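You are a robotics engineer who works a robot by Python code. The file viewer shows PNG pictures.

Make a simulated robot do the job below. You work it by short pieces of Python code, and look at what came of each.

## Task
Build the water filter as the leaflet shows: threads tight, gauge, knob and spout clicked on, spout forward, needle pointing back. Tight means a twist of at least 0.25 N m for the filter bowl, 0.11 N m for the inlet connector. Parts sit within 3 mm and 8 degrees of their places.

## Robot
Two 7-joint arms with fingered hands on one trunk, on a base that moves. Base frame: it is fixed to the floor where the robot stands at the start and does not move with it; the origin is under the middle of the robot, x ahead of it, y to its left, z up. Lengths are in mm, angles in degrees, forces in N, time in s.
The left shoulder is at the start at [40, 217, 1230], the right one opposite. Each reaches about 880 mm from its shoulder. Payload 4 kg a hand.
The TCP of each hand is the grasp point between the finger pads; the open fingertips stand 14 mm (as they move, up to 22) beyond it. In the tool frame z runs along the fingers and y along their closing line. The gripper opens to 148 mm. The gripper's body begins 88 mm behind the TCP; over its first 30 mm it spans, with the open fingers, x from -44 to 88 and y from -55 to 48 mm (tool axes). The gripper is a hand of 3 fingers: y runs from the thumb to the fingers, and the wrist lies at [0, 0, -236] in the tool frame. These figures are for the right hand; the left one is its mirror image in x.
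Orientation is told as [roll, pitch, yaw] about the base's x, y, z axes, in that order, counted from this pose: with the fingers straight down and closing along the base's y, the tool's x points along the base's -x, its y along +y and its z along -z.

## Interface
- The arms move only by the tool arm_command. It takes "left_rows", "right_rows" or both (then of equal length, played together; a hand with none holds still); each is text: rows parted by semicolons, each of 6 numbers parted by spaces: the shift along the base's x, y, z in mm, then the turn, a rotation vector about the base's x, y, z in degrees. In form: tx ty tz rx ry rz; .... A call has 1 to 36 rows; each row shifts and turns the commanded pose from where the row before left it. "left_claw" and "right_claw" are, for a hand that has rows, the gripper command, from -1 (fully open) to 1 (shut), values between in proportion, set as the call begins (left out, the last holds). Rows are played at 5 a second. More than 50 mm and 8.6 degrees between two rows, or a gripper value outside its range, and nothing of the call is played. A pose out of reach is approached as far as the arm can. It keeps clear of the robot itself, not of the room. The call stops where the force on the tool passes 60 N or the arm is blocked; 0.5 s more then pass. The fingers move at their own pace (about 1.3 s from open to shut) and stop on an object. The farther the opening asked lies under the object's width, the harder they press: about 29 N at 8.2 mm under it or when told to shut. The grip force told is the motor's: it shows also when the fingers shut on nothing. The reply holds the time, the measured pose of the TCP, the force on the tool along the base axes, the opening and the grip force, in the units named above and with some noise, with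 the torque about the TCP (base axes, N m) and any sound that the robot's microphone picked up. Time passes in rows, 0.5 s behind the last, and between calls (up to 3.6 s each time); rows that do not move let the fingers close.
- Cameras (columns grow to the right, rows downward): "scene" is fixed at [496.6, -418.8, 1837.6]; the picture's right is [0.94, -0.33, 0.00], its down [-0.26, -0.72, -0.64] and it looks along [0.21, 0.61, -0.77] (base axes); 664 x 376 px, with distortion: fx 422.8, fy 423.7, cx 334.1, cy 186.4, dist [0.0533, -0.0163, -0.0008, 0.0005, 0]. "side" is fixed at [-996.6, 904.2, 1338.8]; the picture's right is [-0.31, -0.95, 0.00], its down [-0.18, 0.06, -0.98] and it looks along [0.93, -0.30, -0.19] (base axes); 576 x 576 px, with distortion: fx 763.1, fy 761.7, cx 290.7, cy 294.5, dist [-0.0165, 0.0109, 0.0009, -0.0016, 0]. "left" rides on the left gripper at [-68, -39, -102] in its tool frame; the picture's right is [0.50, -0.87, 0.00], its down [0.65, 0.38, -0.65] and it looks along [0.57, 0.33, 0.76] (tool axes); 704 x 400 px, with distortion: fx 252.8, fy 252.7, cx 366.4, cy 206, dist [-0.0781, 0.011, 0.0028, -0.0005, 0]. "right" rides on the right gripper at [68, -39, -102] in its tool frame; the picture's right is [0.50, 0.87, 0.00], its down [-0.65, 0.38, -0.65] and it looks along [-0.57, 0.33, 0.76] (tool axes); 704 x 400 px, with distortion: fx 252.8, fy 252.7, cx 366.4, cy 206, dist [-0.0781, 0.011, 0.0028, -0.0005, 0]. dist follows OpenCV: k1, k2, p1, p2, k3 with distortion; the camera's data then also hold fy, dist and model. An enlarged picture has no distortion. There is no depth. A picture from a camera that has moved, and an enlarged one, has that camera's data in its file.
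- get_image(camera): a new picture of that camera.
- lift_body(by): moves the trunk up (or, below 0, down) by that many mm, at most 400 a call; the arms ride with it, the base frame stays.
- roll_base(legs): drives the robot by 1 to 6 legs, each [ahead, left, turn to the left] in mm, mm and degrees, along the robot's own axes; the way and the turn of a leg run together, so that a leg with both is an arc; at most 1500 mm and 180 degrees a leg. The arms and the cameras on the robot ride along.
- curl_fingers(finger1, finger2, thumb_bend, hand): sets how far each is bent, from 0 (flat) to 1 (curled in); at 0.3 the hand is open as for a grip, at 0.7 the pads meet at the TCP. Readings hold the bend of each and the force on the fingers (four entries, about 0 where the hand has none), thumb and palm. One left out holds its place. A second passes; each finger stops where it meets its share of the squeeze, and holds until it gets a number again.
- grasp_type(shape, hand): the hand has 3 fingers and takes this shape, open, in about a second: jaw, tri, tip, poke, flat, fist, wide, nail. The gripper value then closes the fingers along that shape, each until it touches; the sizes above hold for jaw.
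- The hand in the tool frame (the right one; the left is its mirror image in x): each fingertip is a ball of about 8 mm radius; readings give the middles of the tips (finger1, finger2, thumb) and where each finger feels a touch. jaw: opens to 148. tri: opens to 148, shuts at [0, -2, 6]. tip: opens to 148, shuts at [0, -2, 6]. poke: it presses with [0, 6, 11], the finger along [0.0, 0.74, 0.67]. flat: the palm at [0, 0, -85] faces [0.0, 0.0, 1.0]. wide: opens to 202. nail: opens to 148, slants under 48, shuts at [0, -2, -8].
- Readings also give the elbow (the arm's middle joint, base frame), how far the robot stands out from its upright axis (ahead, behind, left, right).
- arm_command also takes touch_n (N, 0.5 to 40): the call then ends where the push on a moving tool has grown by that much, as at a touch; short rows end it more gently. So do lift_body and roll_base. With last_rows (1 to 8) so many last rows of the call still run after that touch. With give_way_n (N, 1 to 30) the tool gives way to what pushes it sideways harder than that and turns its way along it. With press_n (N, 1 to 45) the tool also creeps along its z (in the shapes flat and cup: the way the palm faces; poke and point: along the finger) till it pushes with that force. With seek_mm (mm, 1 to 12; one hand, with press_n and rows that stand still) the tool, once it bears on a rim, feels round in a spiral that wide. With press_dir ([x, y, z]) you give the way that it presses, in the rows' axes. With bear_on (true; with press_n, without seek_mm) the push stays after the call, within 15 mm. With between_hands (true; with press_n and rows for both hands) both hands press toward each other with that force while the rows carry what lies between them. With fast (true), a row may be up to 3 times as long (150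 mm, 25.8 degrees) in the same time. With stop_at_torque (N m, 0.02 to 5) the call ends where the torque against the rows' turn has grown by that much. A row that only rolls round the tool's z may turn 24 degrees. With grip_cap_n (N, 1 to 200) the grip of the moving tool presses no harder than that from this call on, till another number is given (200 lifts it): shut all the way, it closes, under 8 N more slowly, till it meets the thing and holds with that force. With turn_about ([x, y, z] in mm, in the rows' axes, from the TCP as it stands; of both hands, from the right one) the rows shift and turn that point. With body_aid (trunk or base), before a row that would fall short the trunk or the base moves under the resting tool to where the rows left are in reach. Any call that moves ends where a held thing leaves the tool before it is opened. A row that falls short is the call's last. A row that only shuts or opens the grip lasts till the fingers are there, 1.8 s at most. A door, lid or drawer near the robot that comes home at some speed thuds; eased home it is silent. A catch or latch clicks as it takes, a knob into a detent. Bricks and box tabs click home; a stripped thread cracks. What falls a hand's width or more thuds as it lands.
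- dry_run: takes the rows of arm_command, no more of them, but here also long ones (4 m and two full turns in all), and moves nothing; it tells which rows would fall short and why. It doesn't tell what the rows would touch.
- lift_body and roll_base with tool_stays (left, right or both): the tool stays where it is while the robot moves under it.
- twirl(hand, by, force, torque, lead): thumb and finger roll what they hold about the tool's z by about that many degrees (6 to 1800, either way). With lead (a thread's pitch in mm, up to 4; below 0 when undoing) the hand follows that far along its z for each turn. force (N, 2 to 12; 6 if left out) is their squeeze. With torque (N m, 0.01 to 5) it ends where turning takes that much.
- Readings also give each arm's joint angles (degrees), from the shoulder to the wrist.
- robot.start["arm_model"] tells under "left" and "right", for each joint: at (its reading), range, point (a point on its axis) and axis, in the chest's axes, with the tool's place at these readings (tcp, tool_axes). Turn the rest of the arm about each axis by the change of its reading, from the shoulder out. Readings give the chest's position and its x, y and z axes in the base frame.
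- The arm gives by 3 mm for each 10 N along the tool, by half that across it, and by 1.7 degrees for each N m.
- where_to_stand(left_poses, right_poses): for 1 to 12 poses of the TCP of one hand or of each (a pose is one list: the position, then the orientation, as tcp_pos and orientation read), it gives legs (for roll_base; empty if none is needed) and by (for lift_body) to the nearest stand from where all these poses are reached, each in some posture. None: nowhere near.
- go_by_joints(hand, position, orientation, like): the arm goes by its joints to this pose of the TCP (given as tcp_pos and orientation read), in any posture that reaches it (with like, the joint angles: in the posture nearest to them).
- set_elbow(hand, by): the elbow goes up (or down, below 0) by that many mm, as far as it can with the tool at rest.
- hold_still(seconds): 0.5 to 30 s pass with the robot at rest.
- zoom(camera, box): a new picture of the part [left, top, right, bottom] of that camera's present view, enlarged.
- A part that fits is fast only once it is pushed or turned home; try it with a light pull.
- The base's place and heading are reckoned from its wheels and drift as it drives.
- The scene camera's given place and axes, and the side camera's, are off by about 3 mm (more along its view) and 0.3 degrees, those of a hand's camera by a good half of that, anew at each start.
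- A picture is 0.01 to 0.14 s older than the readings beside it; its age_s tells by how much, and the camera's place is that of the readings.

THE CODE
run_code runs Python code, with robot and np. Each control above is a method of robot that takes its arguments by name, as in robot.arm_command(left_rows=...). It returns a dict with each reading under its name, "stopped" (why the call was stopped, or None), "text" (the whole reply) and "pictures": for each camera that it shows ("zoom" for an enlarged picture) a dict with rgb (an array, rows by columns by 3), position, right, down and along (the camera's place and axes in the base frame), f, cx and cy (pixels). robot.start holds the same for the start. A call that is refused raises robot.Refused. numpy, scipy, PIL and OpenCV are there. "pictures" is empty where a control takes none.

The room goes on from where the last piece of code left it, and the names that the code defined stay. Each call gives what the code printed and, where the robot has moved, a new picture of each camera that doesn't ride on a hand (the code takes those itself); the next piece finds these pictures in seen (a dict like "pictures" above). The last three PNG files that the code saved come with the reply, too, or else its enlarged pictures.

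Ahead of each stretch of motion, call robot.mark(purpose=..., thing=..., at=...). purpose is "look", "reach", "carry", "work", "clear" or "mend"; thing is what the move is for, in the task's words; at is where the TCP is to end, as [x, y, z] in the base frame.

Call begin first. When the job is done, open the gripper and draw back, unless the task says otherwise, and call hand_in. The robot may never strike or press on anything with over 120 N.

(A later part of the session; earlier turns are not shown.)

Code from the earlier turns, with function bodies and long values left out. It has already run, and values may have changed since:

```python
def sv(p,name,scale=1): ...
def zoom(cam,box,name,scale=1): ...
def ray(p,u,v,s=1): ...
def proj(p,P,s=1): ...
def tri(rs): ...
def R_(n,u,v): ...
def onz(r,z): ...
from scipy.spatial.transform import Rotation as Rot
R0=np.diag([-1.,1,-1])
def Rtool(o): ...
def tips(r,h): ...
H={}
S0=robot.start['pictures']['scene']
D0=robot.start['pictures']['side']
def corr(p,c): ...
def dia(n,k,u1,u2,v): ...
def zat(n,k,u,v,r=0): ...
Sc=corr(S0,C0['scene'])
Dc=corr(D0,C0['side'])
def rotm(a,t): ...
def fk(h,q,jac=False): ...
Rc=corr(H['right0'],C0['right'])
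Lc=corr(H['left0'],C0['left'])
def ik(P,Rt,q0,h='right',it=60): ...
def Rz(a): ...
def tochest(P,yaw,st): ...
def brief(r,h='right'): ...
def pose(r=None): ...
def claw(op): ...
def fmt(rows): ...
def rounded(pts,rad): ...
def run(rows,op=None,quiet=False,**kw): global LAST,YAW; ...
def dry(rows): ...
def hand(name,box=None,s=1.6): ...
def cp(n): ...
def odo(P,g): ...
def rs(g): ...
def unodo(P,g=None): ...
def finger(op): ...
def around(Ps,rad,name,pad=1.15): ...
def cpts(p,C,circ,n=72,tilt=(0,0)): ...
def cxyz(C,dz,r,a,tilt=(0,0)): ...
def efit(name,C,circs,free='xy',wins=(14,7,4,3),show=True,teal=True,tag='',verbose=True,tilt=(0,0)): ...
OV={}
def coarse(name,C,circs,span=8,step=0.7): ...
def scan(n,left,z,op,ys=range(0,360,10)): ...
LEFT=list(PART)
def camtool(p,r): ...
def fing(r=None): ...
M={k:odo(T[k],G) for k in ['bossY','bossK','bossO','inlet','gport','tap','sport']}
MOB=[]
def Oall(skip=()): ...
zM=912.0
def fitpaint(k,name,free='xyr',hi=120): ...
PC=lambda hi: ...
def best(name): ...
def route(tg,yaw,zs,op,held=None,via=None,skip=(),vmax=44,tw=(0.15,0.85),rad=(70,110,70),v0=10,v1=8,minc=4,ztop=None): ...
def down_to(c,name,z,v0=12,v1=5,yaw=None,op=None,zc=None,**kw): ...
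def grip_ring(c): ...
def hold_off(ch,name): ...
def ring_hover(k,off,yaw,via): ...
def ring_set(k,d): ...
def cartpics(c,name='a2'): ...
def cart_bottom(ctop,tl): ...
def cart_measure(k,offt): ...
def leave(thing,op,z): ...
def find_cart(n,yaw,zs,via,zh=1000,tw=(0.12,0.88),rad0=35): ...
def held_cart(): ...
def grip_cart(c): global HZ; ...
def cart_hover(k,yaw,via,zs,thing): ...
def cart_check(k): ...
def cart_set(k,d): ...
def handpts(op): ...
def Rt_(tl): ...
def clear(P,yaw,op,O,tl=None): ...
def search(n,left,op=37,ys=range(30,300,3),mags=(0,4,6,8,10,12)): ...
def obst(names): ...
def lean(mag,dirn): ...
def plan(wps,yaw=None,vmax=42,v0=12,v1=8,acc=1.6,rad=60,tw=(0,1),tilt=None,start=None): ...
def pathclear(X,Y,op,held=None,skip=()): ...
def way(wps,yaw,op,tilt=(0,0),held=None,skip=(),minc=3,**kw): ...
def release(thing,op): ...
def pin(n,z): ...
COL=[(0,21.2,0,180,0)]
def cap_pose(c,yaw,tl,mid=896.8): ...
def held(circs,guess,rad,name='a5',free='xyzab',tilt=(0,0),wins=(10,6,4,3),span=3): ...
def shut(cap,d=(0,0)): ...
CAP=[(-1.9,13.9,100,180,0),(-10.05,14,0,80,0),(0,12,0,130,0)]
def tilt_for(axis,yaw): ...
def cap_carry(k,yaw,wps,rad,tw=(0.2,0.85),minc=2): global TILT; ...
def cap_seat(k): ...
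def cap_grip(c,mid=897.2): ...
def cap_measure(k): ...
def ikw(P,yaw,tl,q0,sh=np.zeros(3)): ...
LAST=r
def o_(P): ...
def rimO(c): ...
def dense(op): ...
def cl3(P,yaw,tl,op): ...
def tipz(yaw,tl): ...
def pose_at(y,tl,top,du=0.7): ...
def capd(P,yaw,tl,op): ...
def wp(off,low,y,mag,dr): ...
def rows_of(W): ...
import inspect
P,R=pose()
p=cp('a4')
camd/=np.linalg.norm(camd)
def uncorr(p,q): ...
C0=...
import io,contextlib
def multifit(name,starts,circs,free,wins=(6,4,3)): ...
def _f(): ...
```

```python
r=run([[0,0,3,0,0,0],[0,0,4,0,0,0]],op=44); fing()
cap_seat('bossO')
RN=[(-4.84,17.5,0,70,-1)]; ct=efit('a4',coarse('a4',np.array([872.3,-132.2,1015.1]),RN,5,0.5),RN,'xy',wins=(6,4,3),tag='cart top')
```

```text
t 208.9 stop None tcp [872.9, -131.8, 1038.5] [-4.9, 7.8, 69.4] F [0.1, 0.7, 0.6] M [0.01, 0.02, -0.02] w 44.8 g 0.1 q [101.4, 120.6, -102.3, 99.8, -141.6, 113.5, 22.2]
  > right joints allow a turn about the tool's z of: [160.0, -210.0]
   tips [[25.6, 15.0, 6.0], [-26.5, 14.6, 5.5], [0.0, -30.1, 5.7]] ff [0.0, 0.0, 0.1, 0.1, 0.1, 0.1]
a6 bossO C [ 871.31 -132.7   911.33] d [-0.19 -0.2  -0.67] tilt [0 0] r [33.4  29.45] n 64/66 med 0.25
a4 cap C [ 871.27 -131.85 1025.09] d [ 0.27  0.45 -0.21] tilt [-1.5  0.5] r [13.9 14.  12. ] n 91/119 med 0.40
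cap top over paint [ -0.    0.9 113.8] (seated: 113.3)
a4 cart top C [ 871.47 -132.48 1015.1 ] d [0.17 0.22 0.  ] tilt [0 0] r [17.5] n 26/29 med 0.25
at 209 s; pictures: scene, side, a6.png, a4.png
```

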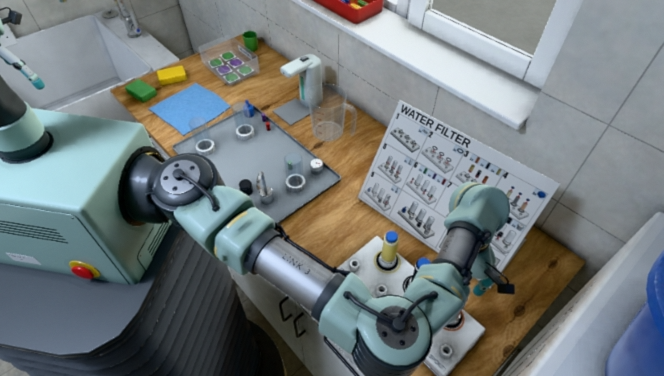

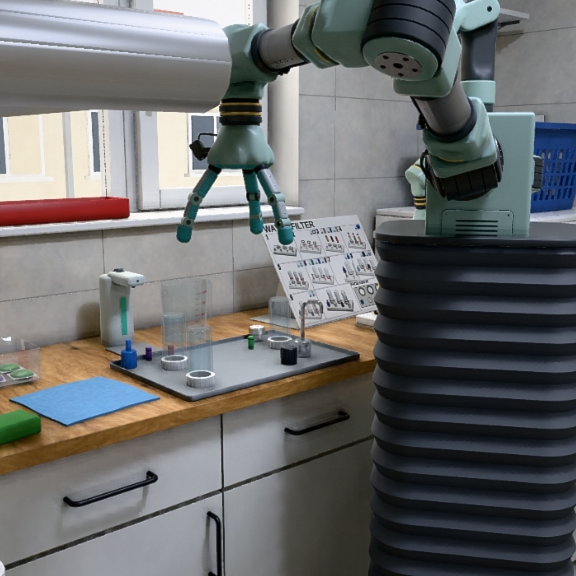

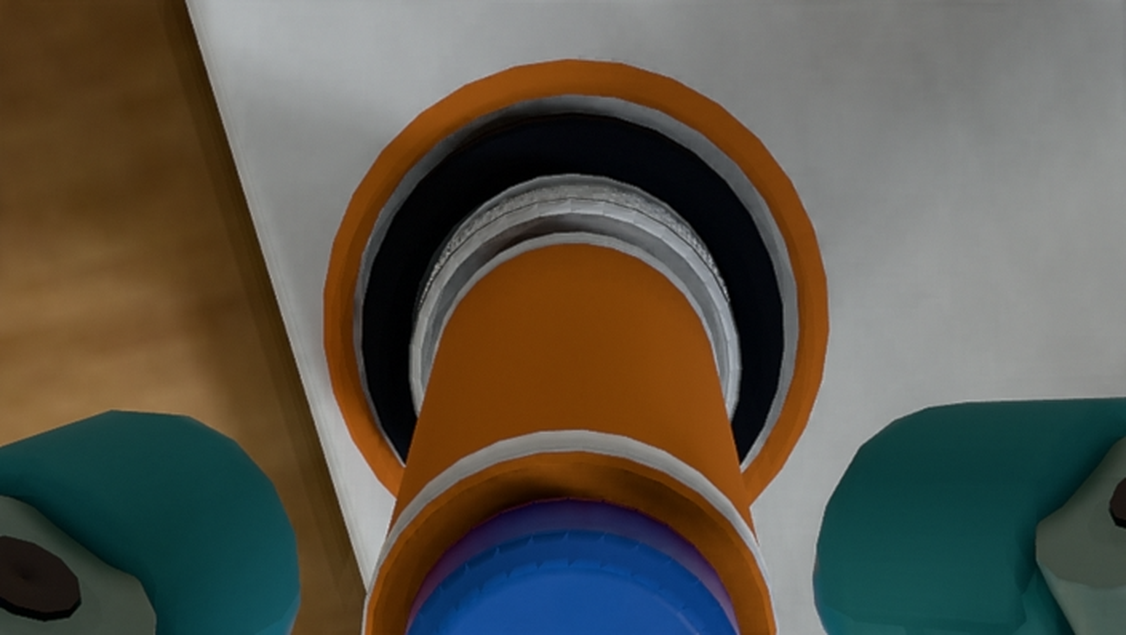

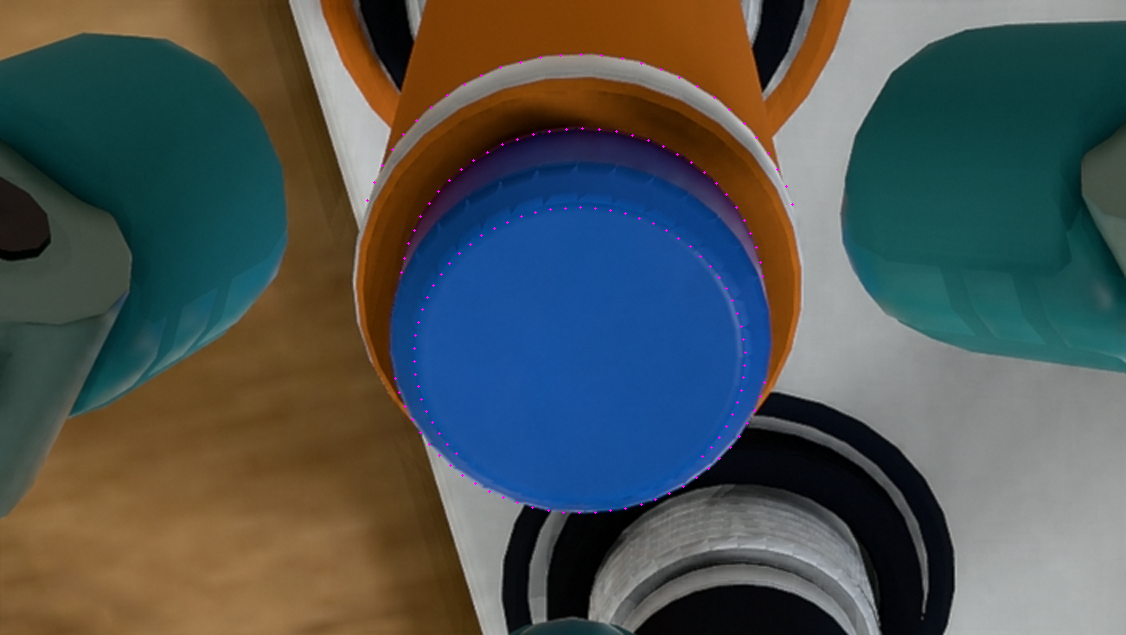

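```python
MOB.append((*M['bossO'][:2],14,1025.5,'capO'))
print(MOB); print(LEFT); print(COL)
for n in ('bowl1','bowl2','bowl3'):
    P=pin(n,989); O=Oall((n,)); print(n,P.round(1),[(y,int(clear(P,y,76,O,(0,0))[0])) for y in range(60,300,15)])
O=Oall(('capK','bossK','bossKpin','cartK','black'))+[(*M['bossY'][:2],25.2,1034,'bowlY')]
for op in (48,60,66):
    print(op,[(y,int(clear(np.r_[M['bossK'][:2],1022],y,op,[o for o in O if np.hypot(o[0]-M['bossK'][0],o[1]-M['bossK'][1])>5],(0,0))[0])) for y in range(0,360,15)])
```

```text
[(np.float64(798.9), np.float64(43.8), 17.5, 1015.5, 'cartY'), (np.float64(835.6), np.float64(-44.3), 17.5, 1015.5, 'cartK'), (np.float64(872.4), np.float64(-130.8), 17.5, 1015.5, 'cartO'), (np.float64(799.7), np.float64(44.3), 14, 1025.5, 'capY'), (np.float64(835.9), np.float64(-43.8), 14, 1025.5, 'capK'), (np.float64(872.0), np.float64(-131.29999999999998), 14, 1025.5, 'capO')]
['bowl1', 'bowl2', 'bowl3', 'red', 'purple', 'green', 'conn', 'gauge', 'knob', 'spout']
[(0, 21.2, 0, 180, 0)]
bowl1 [437.3 618.5 988.5] [(60, 62), (75, 50), (90, 42), (105, 41), (120, 46), (135, 56), (150, 69), (165, 76), (180, 62), (195, 50), (210, 42), (225, 41), (240, 46), (255, 56), (270, 69), (285, 76)]
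bowl2 [568.6 645.4 988.5] [(60, 48), (75, 57), (90, 63), (105, 65), (120, 62), (135, 53), (150, 45), (165, 41), (180, 46), (195, 57), (210, 63), (225, 65), (240, 62), (255, 53), (270, 45), (285, 43)]
bowl3 [659.9 381.4 988.5] [(60, 27), (75, 39), (90, 54), (105, 56), (120, 53), (135, 39), (150, 27), (165, 23), (180, 27), (195, 39), (210, 54), (225, 56), (240, 53), (255, 39), (270, 27), (285, 23)]
48 [(0, 30), (15, 25), (30, 25), (45, 29), (60, 19), (75, 13), (90, 14), (105, 20), (120, 30), (135, 25), (150, 25), (165, 29), (180, 19), (195, 13), (210, 14), (225, 20), (240, 30), (255, 25), (270, 25), (285, 29), (300, 19), (315, 13), (330, 14), (345, 20)]
60 [(0, 27), (15, 21), (30, 21), (45, 27), (60, 16), (75, 10), (90, 10), (105, 17), (120, 27), (135, 21), (150, 21), (165, 27), (180, 16), (195, 10), (210, 10), (225, 17), (240, 27), (255, 21), (270, 21), (285, 27), (300, 16), (315, 10), (330, 10), (345, 17)]
66 [(0, 26), (15, 19), (30, 19), (45, 26), (60, 15), (75, 7), (90, 7), (105, 15), (120, 26), (135, 19), (150, 19), (165, 26), (180, 15), (195, 7), (210, 7), (225, 15), (240, 26), (255, 19), (270, 19), (285, 26), (300, 15), (315, 7), (330, 7), (345, 15)]
at 209 s; pictures: none, as the robot has not moved
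```

```python
P=pose()[0]; B=pin('bowl3',1035)
rows=way([[P[0]-4,P[1]+6,1085],[690,285,1085],[B[0],B[1],1075],B],150,76,tilt=(0,0),rad=45,tw=(0.08,0.9))
if rows is not None:
    robot.mark(purpose='reach',thing='filter bowl',at=[float(B[0]),float(B[1]),989.0])
    r=run(rows,op=76); TILT=np.zeros(2)
    OV.clear(); around([pin('bowl3',903),pin('bowl3',999)],32,'a1'); around(pin('bowl3',903),34,'a2')
    c=efit('a2',coarse('a2',pin('bowl3',903.3),COL,6),COL,'xy',tag='collar')
```

```text
clear: hand (19.3, 'cartO', 0) held (999, '', 0) rows 20
t 214.2 stop None tcp [659.4, 384.2, 1036.2] [0.1, 0.0, 150.1] F [0.4, 0.1, -0.1] M [-0.02, 0.01, 0.01] w 76.1 g 0.0 q [89.9, 51.6, -99.1, 114.8, -123.8, 97.9, 33.0]
  > right joints allow a turn about the tool's z of: [170.0, -210.0]
a2 collar C [661.7  380.13 902.84] d [ 0.05 -0.14  0.  ] tilt [0 0] r [21.2] n 54/72 med 0.73
at 214 s; pictures: scene, side, a1.png, a2.png
```

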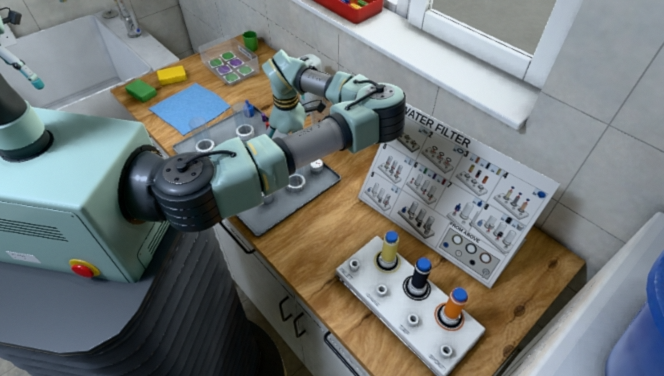

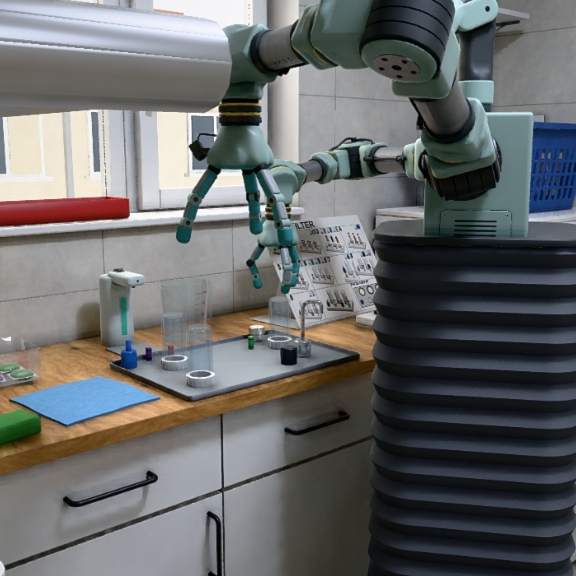

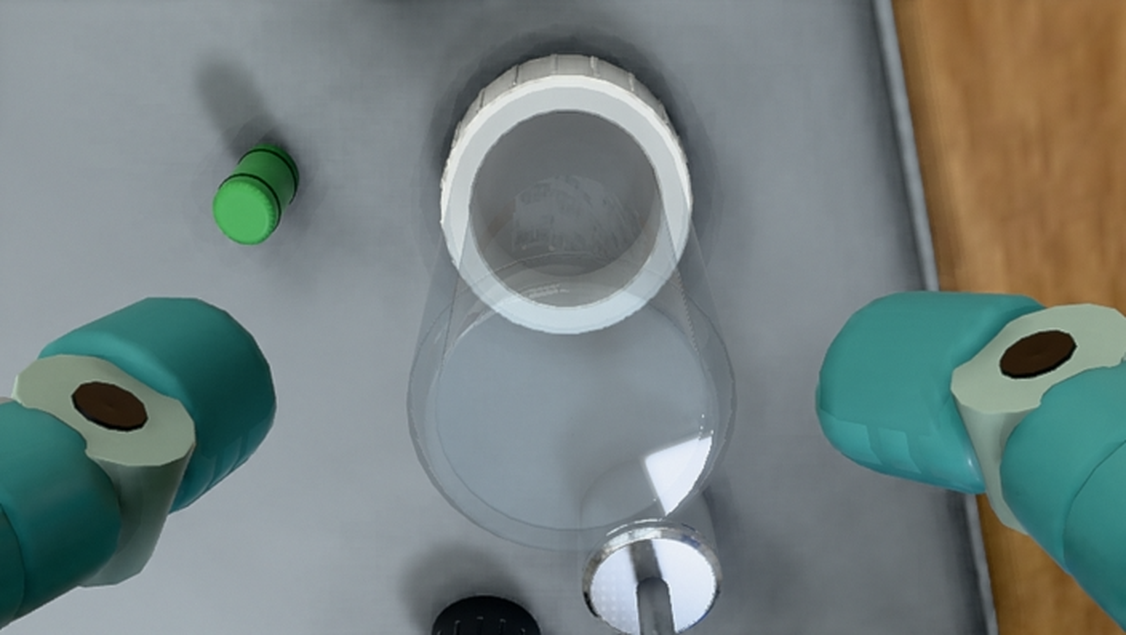

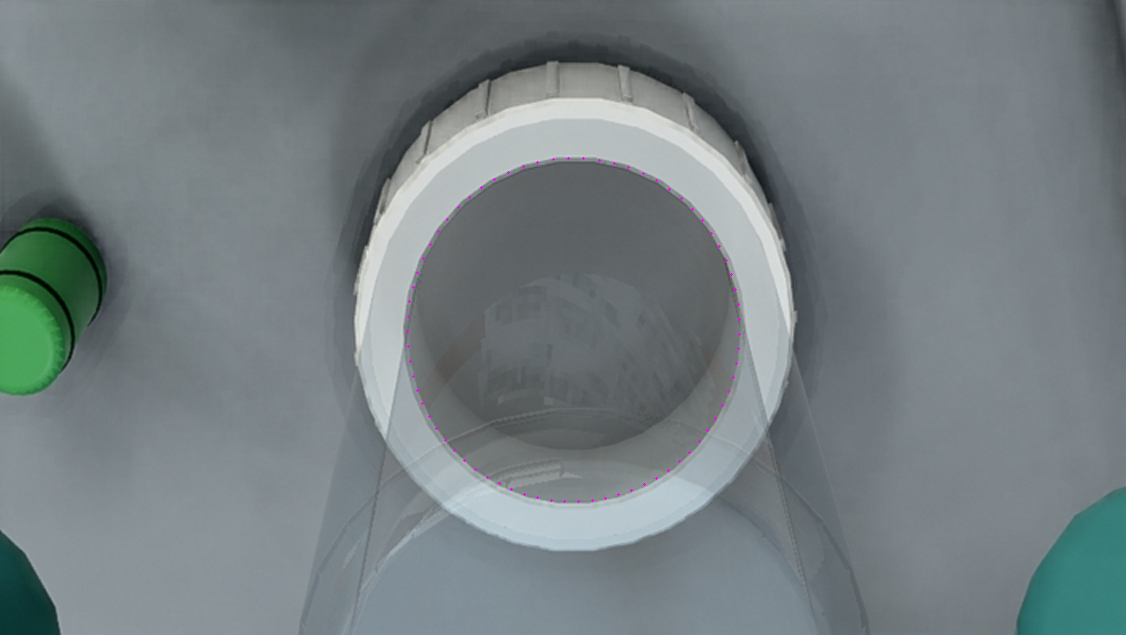

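```python
OV.clear()
COL2=[(0,21.2,0,180,1),(0,27.6,0,50,-1),(0,27.6,120,180,-1),(-19.2,27.6,0,40,-1)]
c2=efit('a2',c,COL2,'xyr',wins=(8,5,3),tag='collar'); print(efit.r)
print(best('a2'))
r=down_to(c,'a2',989,v0=10,v1=6,op=70)
r=shut(12)
```

```text
a2 collar C [661.63 380.11 902.84] d [-0.06 -0.02  0.  ] tilt [0 0] r [21.35 27.78 27.99 27.7 ] n 124/135 med 0.28
[np.float64(21.351110345488937), np.float64(27.782487621334123), np.float64(27.987110848455025), np.float64(27.699873563479816)]
(array([ 659.70385939,  384.0657156 , 1036.58376221]), array([ 660.00771878,  383.93143121, 1036.96752442]))
t 215.6 stop None tcp [661.7, 377.7, 987.8] [0.1, 0.0, 150.1] F [-0.1, 0.0, 0.1] M [0.0, 0.02, -0.02] w 70.2 g 0.0 q [84.7, 51.4, -101.5, 113.3, -126.7, 91.7, 35.4]
  > right joints allow a turn about the tool's z of: [170.0, -220.0]
t 217.0 stop None tcp [663.4, 378.9, 987.6] [0.1, 0.0, 150.1] F [-0.4, -0.2, 0.5] M [0.01, -0.02, -0.03] w 46.6 g 12.3 q [84.6, 51.5, -101.5, 113.2, -126.7, 91.6, 35.3]
  > right_mean force: [-0.11, -0.13, -0.23]
  > right_touch: [[22.5, 11.7, 4.3], [-22.7, 15.0, 6.1], [-0.6, -24.6, 5.5]]
  > right joints allow a turn about the tool's z of: [170.0, -220.0]
   tips [[26.4, 15.0, 5.1], [-28.4, 17.9, 6.0], [-0.2, -29.7, 6.0]] ff [6.8, 7.4, 0.0, 0.0, 7.6, 0.0]
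at 217 s; pictures: scene, side, a2.png
```

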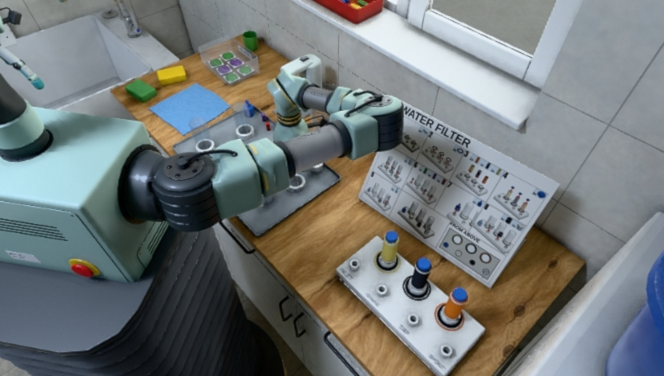

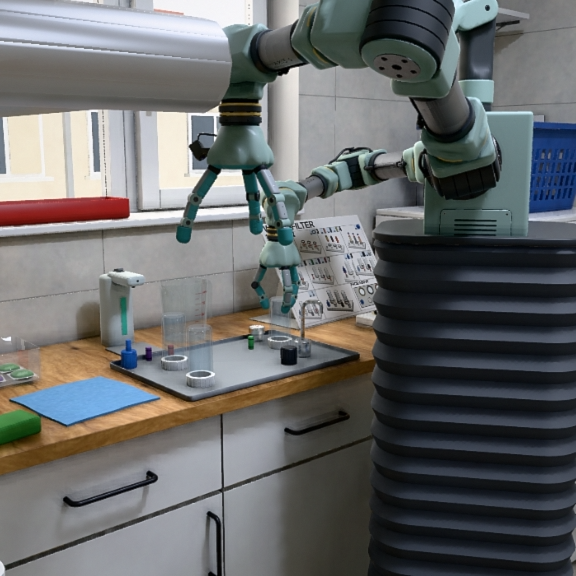

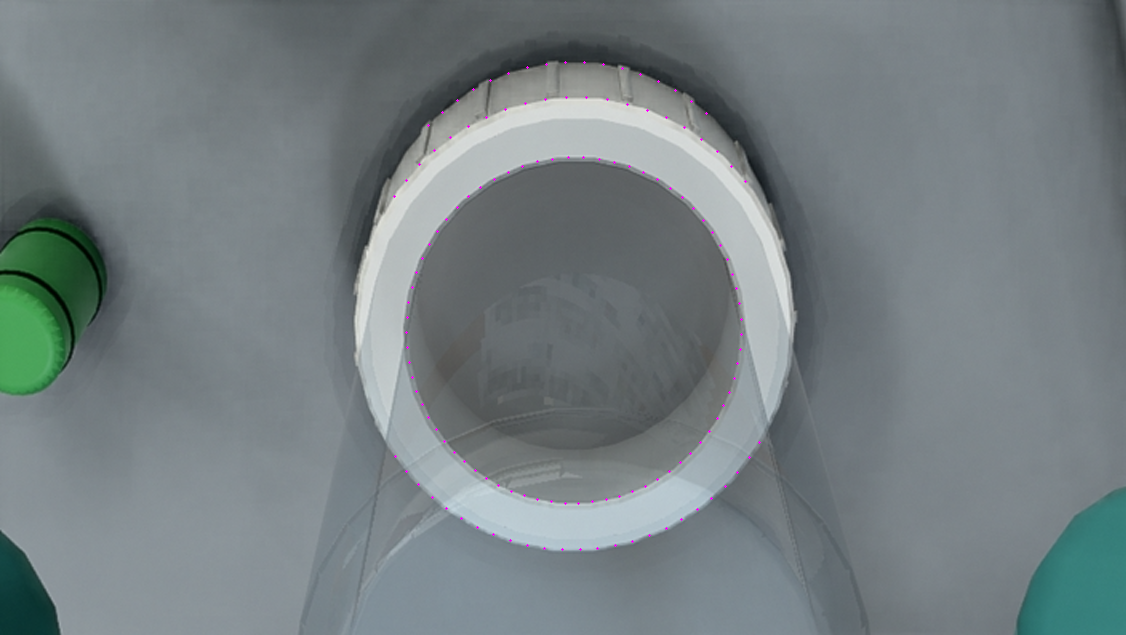

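```python
COL2=[(0,21.35,0,180,1),(0,27.8,0,50,-1),(0,27.95,120,180,-1),(-19.2,27.7,0,40,0)]
def tipc(r=None):
    r=r or LAST; t=np.array(r['right_fingertips'],float)[:,:2]; A=2*(t[1:]-t[0]); b=(t[1:]**2).sum(1)-(t[0]**2).sum(); c=np.linalg.solve(A,b); 
    return np.array([-c[0],c[1]]),np.linalg.norm(t[0]-c)      # in the hand's own frame (as held.off)
print(tipc(), R0)
ch=held(COL2,np.r_[tipc()[0],-85],34,free='xyz')
P=pose()[0]; zc=1140
rows=way([[P[0],P[1],1120],[700,270,1148],[M['bossO'][0]-15,M['bossO'][1]+35,1148],[M['bossO'][0],M['bossO'][1],1138]],250,48,held=(28.5,105),skip=('bowl3',),rad=50,tw=(0.1,0.92))
print(ikw([M['bossO'][0],M['bossO'][1],1030],250,(0,0),np.array(LAST['right_joint_angles'] if 'right_joint_angles' in LAST else LAST['right_joints'])))
print(robot.dry_run(right_rows=fmt(way.rows))['text'])
```

```text
(array([1.79056477, 1.51105197]), np.float64(31.25155453805234)) [[-1.  0.  0.]
 [ 0.  1.  0.]
 [ 0.  0. -1.]]
a5 held C [661.57 379.67 903.27] d [ 0.05 -0.11 -0.3 ] tilt [0 0] r [21.35 27.8  27.95 27.7 ] n 120/135 med 0.27
   in hand [  1.76   0.47 -85.29] axis [0.    0.002 1.   ]
clear: hand (35.9, 'spouttube', 0) held (7.5, 'capO', 22) rows 23
Traceback (most recent call last):
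  File "code105", line 9, in <module>
    print(ikw([M['bossO'][0],M['bossO'][1],1030],250,(0,0),np.array(LAST['right_joint_angles'] if 'right_joint_angles' in LAST else LAST['right_joints'])))
                                                                                                                                    ~~~~^^^^^^^^^^^^^^^^
KeyError: 'right_joints'
at 217 s; pictures: scene, side, a5.png
```

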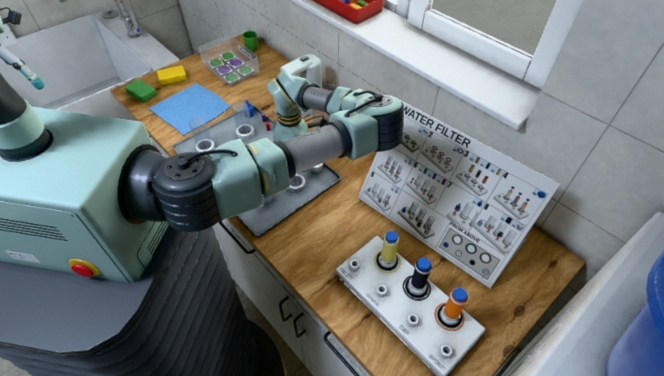

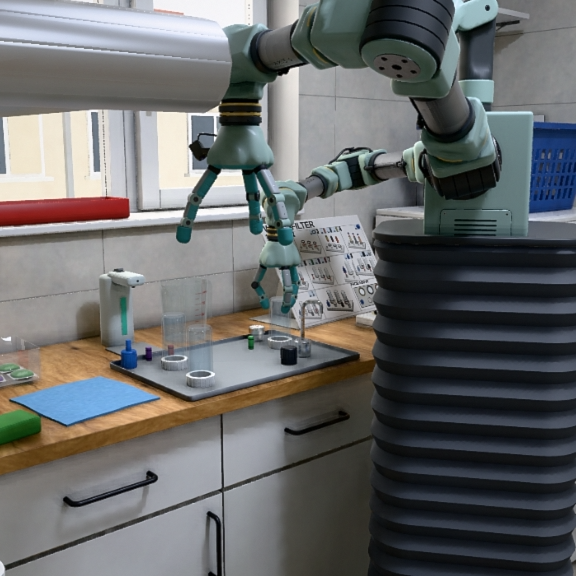

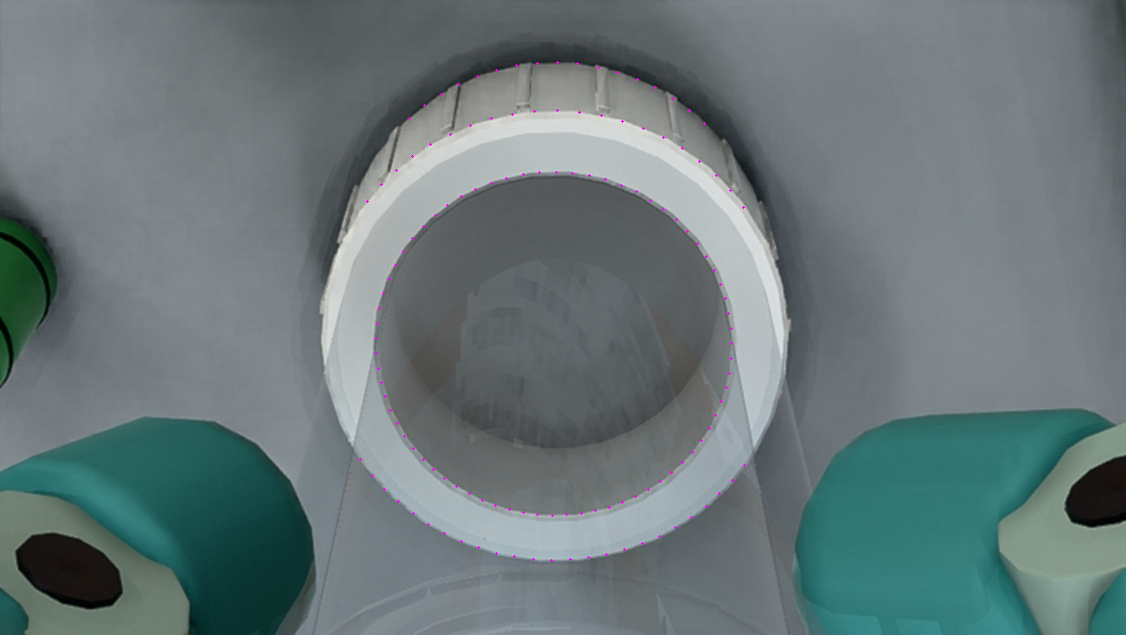

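```python
P=pose()[0]; o=Rz(248)@held.off; E=np.r_[M['bossO'][:2]-o[:2],1138]
rows=way([[P[0],P[1],1120],[700,270,1150],[E[0]-15,E[1]+35,1150],E],248,48,held=(28.5,105),skip=('bowl3',),rad=50,tw=(0.1,0.92))
t=robot.dry_run(right_rows=fmt(rows+[[0,0,-40,0,0,0]]*3))['text']; print(t)
if rows is not None and t.startswith('every'):
    robot.mark(purpose='carry',thing='filter bowl',at=[float(E[0]),float(E[1]),1034.0])
    r=run(rows); LEFT.remove('bowl3'); fing(); print(tipc())
    ch=held(COL2,held.off,34,free='xyz'); around([np.r_[M['bossO'][:2],zM],np.r_[M['bossO'][:2],1025]],34,'a1')
```

```text
clear: hand (35.9, 'spouttube', 0) held (7.5, 'capO', 22) rows 23
every row is in reach
right fingertips at the last pose, as now bent (base frame): [[895.0, -111.0, 1013.0], [876.0, -162.0, 1012.0], [843.0, -118.0, 1012.0]]
t 223.0 stop None tcp [871.4, -129.3, 1138.9] [0.0, 0.0, -112.2] F [-0.5, -0.2, -1.3] M [-0.02, 0.01, 0.02] w 46.7 g 12.2 q [81.9, 122.1, -77.3, 94.7, -124.6, 117.2, -164.4]
  > right_touch: [[20.9, 13.2, 4.7], [-23.3, 16.2, 5.5], [-0.6, -23.9, 4.7]]
  > right joints allow a turn about the tool's z of: [360.0, -10.0]
   tips [[24.8, 16.2, 5.2], [-27.9, 18.3, 5.5], [-0.5, -29.1, 5.3]] ff [10.6, 10.9, 0.0, 0.1, 9.6, 0.0]
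(array([2.17558391, 1.5508228 ]), np.float64(30.69658808255473))
a5 held C [ 870.29 -130.97 1054.6 ] d [ 0.04  0.09 -0.01] tilt [0 0] r [21.35 27.8  27.95 27.7 ] n 108/135 med 0.51
   in hand [  1.2    0.28 -85.3 ] axis [0. 0. 1.]
at 223 s; pictures: scene, side, a5.png, a1.png
```

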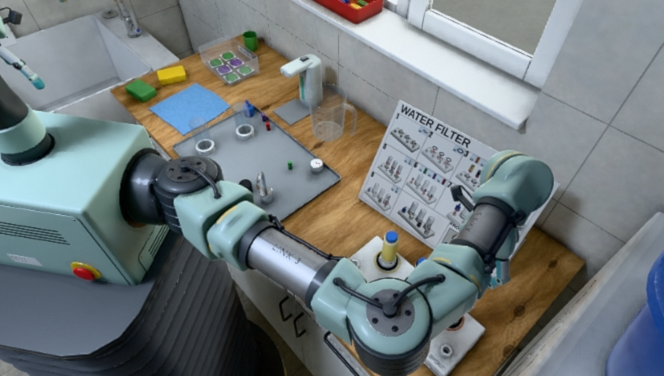

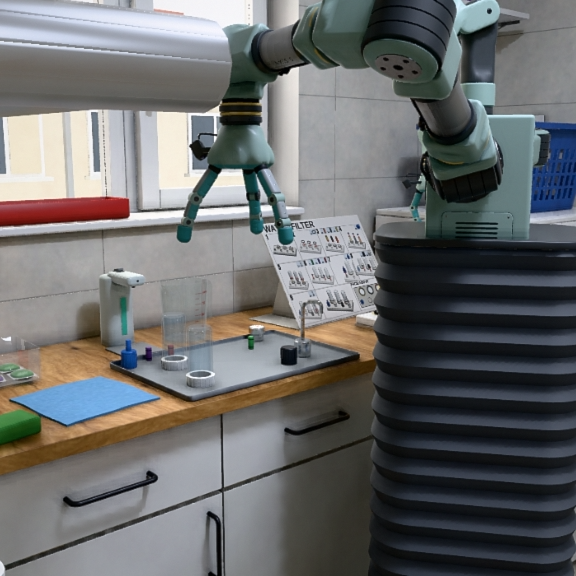

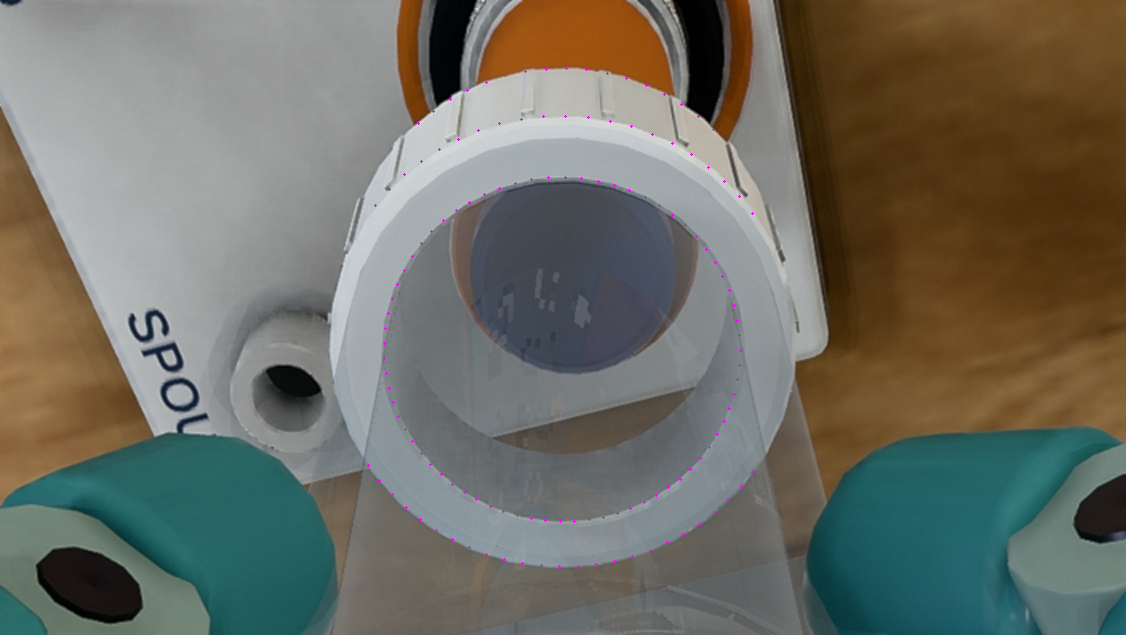

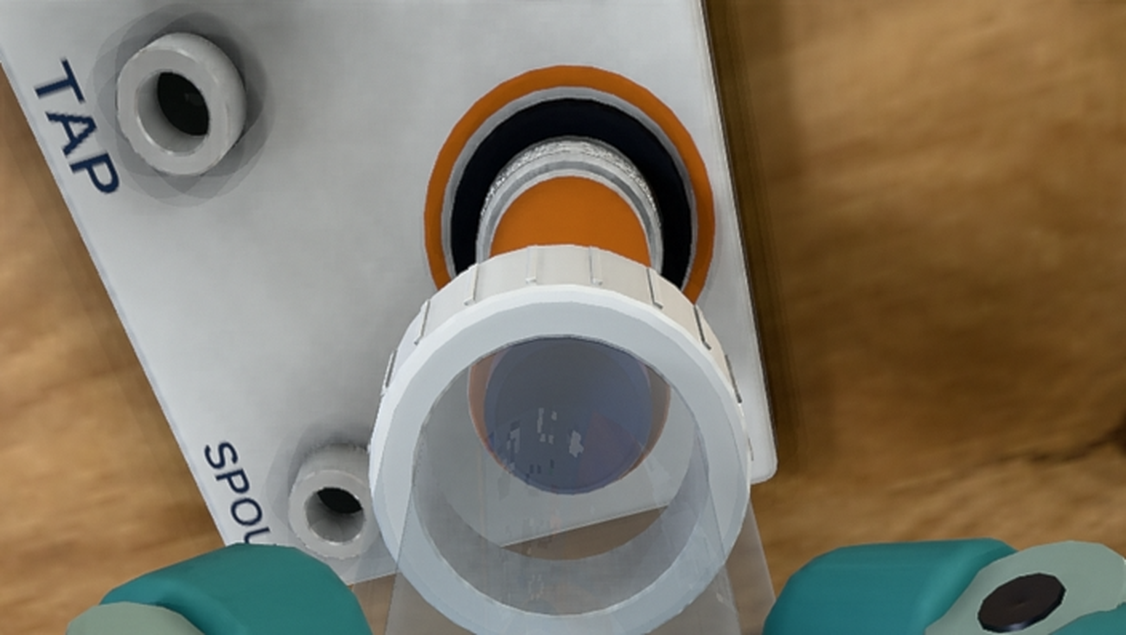

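```python
def bowl_measure(k,new=True):
    P,R=pose(); Cg=P+R.apply(held.off); B=np.r_[M[k][:2],zM]; OV.clear()
    if new: around([B,Cg],35,'a1')
    P2=best('a1')[1]; Cg=P2+R.apply(held.off)
    cy=efit('a1',coarse('a1',B,PC(85),4),PC(85),'xyz',wins=(6,4,3),tag=k)
    CC=COL2 if Cg[2]>965 else COL2[1:2]+COL2[:1]
    ch=efit('a1',coarse('a1',Cg,CC,3,0.5),CC,'xyz',wins=(6,4,3),tag='collar')
    print('in hand',R.inv().apply(ch-P2).round(2),'paint-collar',(cy-ch).round(2),'bottom over paint %.1f'%(ch[2]-19.2-cy[2])); return cy-ch
d=bowl_measure('bossO',new=False)
assert np.hypot(*d[:2])<3.5
P=pose()[0]; dz=-(−d[2]-19.2-24) if False else d[2]+19.2+24
print(dz)
```

```text
Traceback (most recent call last):
  File "code107", line 11
    P=pose()[0]; dz=-(−d[2]-19.2-24) if False else d[2]+19.2+24
                      ^
SyntaxError: invalid character '−' (U+2212)
at 223 s; pictures: none, as the robot has not moved
```

```python
def bowl_measure(k,new=True):
    P,R=pose(); Cg=P+R.apply(held.off); B=np.r_[M[k][:2],zM]; OV.clear()
    if new: around([B,Cg],35,'a1')
    P2=best('a1')[1]; Cg=P2+R.apply(held.off)
    cy=efit('a1',coarse('a1',B,PC(85),4),PC(85),'xyz',wins=(6,4,3),tag=k)
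    ch=efit('a1',coarse('a1',Cg,COL2,3,0.5),COL2,'xyz',wins=(6,4,3),tag='collar')
    print('in hand',R.inv().apply(ch-P2).round(2),'paint-collar',(cy-ch).round(2),'bottom over paint %.1f'%(ch[2]-19.2-cy[2])); return cy-ch
d=bowl_measure('bossO',new=False)
```

```text
a1 bossO C [ 872.03 -132.62  911.28] d [-0.17 -0.12 -0.72] tilt [0 0] r [33.4  29.45] n 70/70 med 0.23
a1 collar C [ 870.33 -131.   1054.41] d [ 0.04 -0.04 -0.19] tilt [0 0] r [21.35 27.8  27.95 27.7 ] n 99/135 med 0.50
in hand [  1.22   0.33 -85.49] paint-collar [   1.7    -1.61 -143.14] bottom over paint 123.9
at 223 s; pictures: a1.png
```

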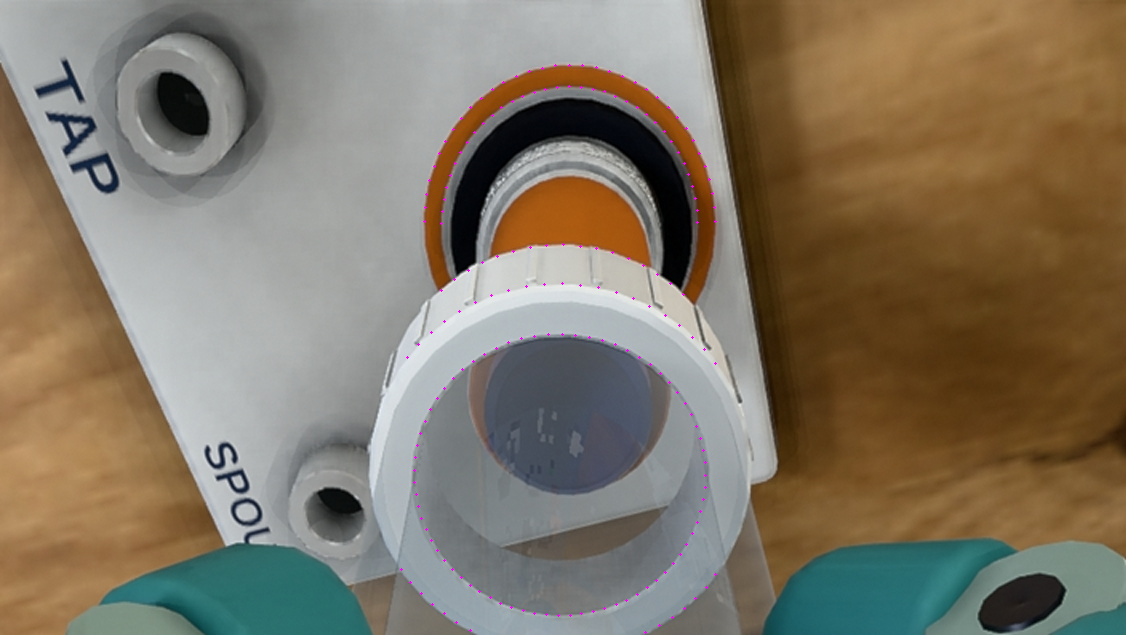

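```python
rows=[[d[0]*.6,d[1]*.6,-5,0,0,0],[d[0]*.4,d[1]*.4,-9,0,0,0]]+[[0,0,-s,0,0,0] for s in (13,17,18,17,13,8)]
r=run(rows); d=bowl_measure('bossO')
```

```text
t 225.1 stop None tcp [872.4, -132.2, 1037.5] [0.0, 0.1, -112.2] F [0.7, 0.2, 0.3] M [-0.02, -0.01, -0.04] w 46.7 g 12.0 q [93.4, 121.8, -97.9, 94.8, -124.2, 102.6, -157.1]
  > right_touch: [[20.9, 13.4, 5.0], [-22.7, 15.3, 5.7], [-1.3, -23.7, 4.1]]
  > right joints allow a turn about the tool's z of: [350.0, -20.0]
a1 bossO C [ 872.87 -133.39  910.63] d [-0.03 -0.19 -1.37] tilt [0 0] r [33.4  29.45] n 68/70 med 0.25
a1 collar C [ 872.63 -131.34  955.43] d [-0.28  0.92  4.05] tilt [0 0] r [21.35 27.8  27.95 27.7 ] n 79/135 med 0.30
in hand [  0.26   0.13 -81.25] paint-collar [  0.24  -2.04 -44.8 ] bottom over paint 25.6
at 225 s; pictures: scene, side, a1.png
```

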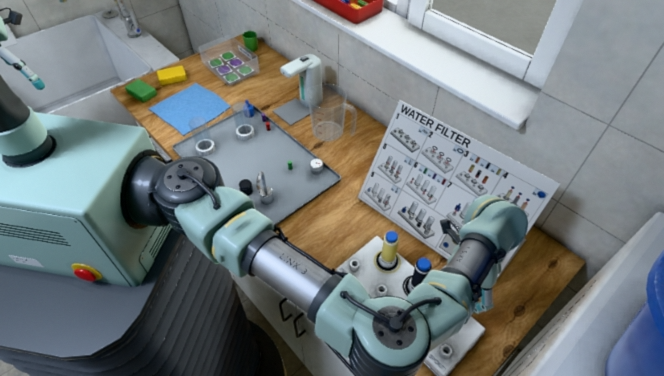

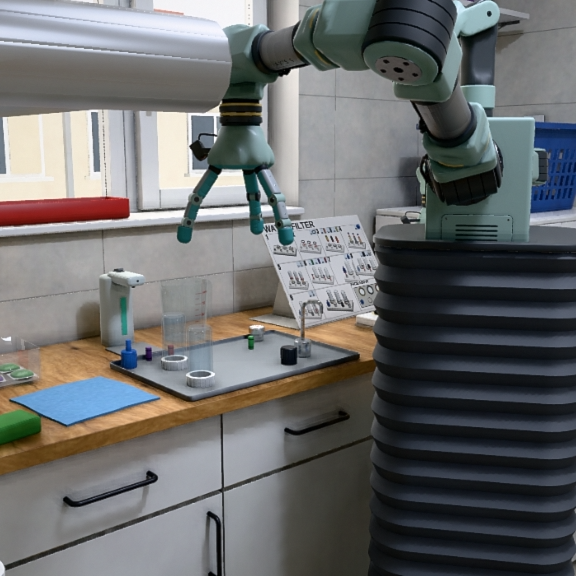

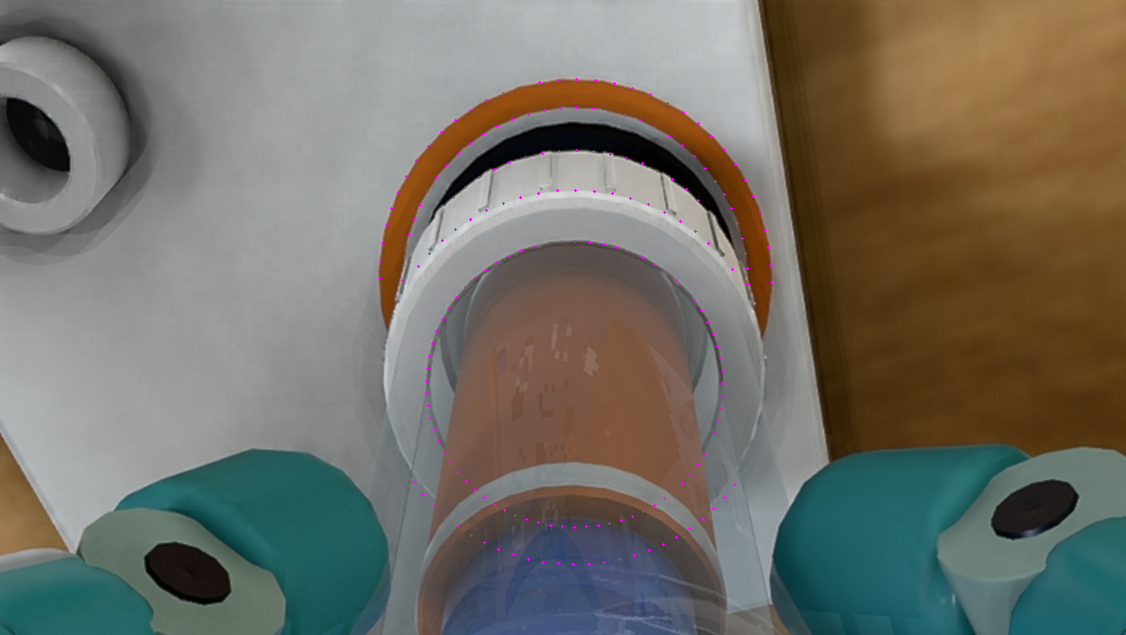

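```python
COL3=[(0,21.35,0,100,1),(0,27.8,0,50,-1),(-19.2,27.7,0,50,0)]
def bowl_low(k,new=True,zoff=None):
    P,R=pose(); Cg=P+R.apply(held.off); B=np.r_[M[k][:2],zM]; OV.clear()
    if new: around([B,Cg],35,'a1')
    P2=best('a1')[1]; Cg=P2+R.apply(held.off)
    cy=efit('a1',coarse('a1',B,PC(85),4),PC(85),'xyz',wins=(6,4,3),tag=k)
    ch=efit('a1',coarse('a1',Cg,COL3,3,0.5),COL3,'xy',wins=(6,4,3),tag='collar')
    print('in hand',R.inv().apply(ch-P2).round(2),'paint-collar',(cy-ch).round(2),'bottom over paint %.1f'%(ch[2]-19.2-cy[2])); return cy-ch
d=bowl_low('bossO',new=False)
```

```text
a1 bossO C [ 872.87 -133.39  910.63] d [-0.03 -0.19 -1.37] tilt [0 0] r [33.4  29.45] n 68/70 med 0.25
a1 collar C [ 872.79 -132.42  951.38] d [-0.12 -0.15  0.  ] tilt [0 0] r [21.35 27.8  27.7 ] n 66/83 med 0.52
in hand [  1.2    0.69 -85.3 ] paint-collar [  0.08  -0.97 -40.75] bottom over paint 21.6
at 225 s; pictures: a1.png
```

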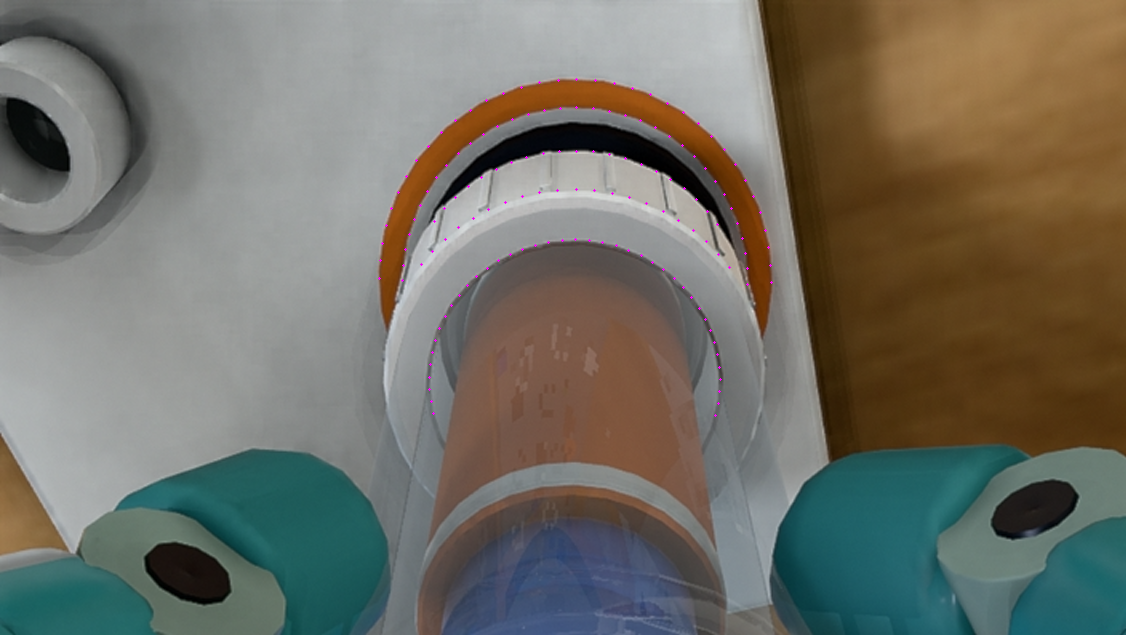

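```python
r=run([[0.1,-0.7,-1.5,0,0,0]]+[[0,0,-2,0,0,0]]*8,touch_n=4); fing(); d=bowl_low('bossO')
```

```text
t 227.2 stop stopped in row 8 (right hand): the force on the tool changed by as much as was asked; the commanded pose now lies on the row's line, as far along as the tool got tcp [871.5, -132.0, 1028.8] [0.0, 0.0, -112.2] F [-1.2, -0.3, 0.6] M [-0.02, -0.01, 0.0] w 46.6 g 12.0 q [93.7, 121.8, -99.4, 94.6, -123.7, 101.0, -156.4]
  > right_touch: [[20.6, 13.1, 4.8], [-22.6, 15.0, 5.6], [-0.6, -23.6, 4.1]]
  > right joints allow a turn about the tool's z of: [350.0, -20.0]
  > stopped in row 8 (right hand): the force on the tool changed by as much as was asked; the commanded pose now lies on the row's line, as far along as the tool got
   tips [[24.8, 16.2, 5.2], [-28.0, 16.4, 6.2], [-0.5, -29.1, 5.3]] ff [10.9, 11.2, 0.1, 0.1, 11.2, 0.0]
a1 bossO C [ 873.38 -132.7   911.97] d [-0.22 -0.2  -0.03] tilt [0 0] r [33.4  29.45] n 70/70 med 0.24
a1 collar C [ 873.35 -132.51  945.9 ] d [0.16 0.06 0.  ] tilt [0 0] r [21.35 27.8  27.7 ] n 64/83 med 0.47
in hand [  1.36   1.05 -85.3 ] paint-collar [  0.04  -0.19 -33.93] bottom over paint 14.7
at 227 s; pictures: scene, side, a1.png
```

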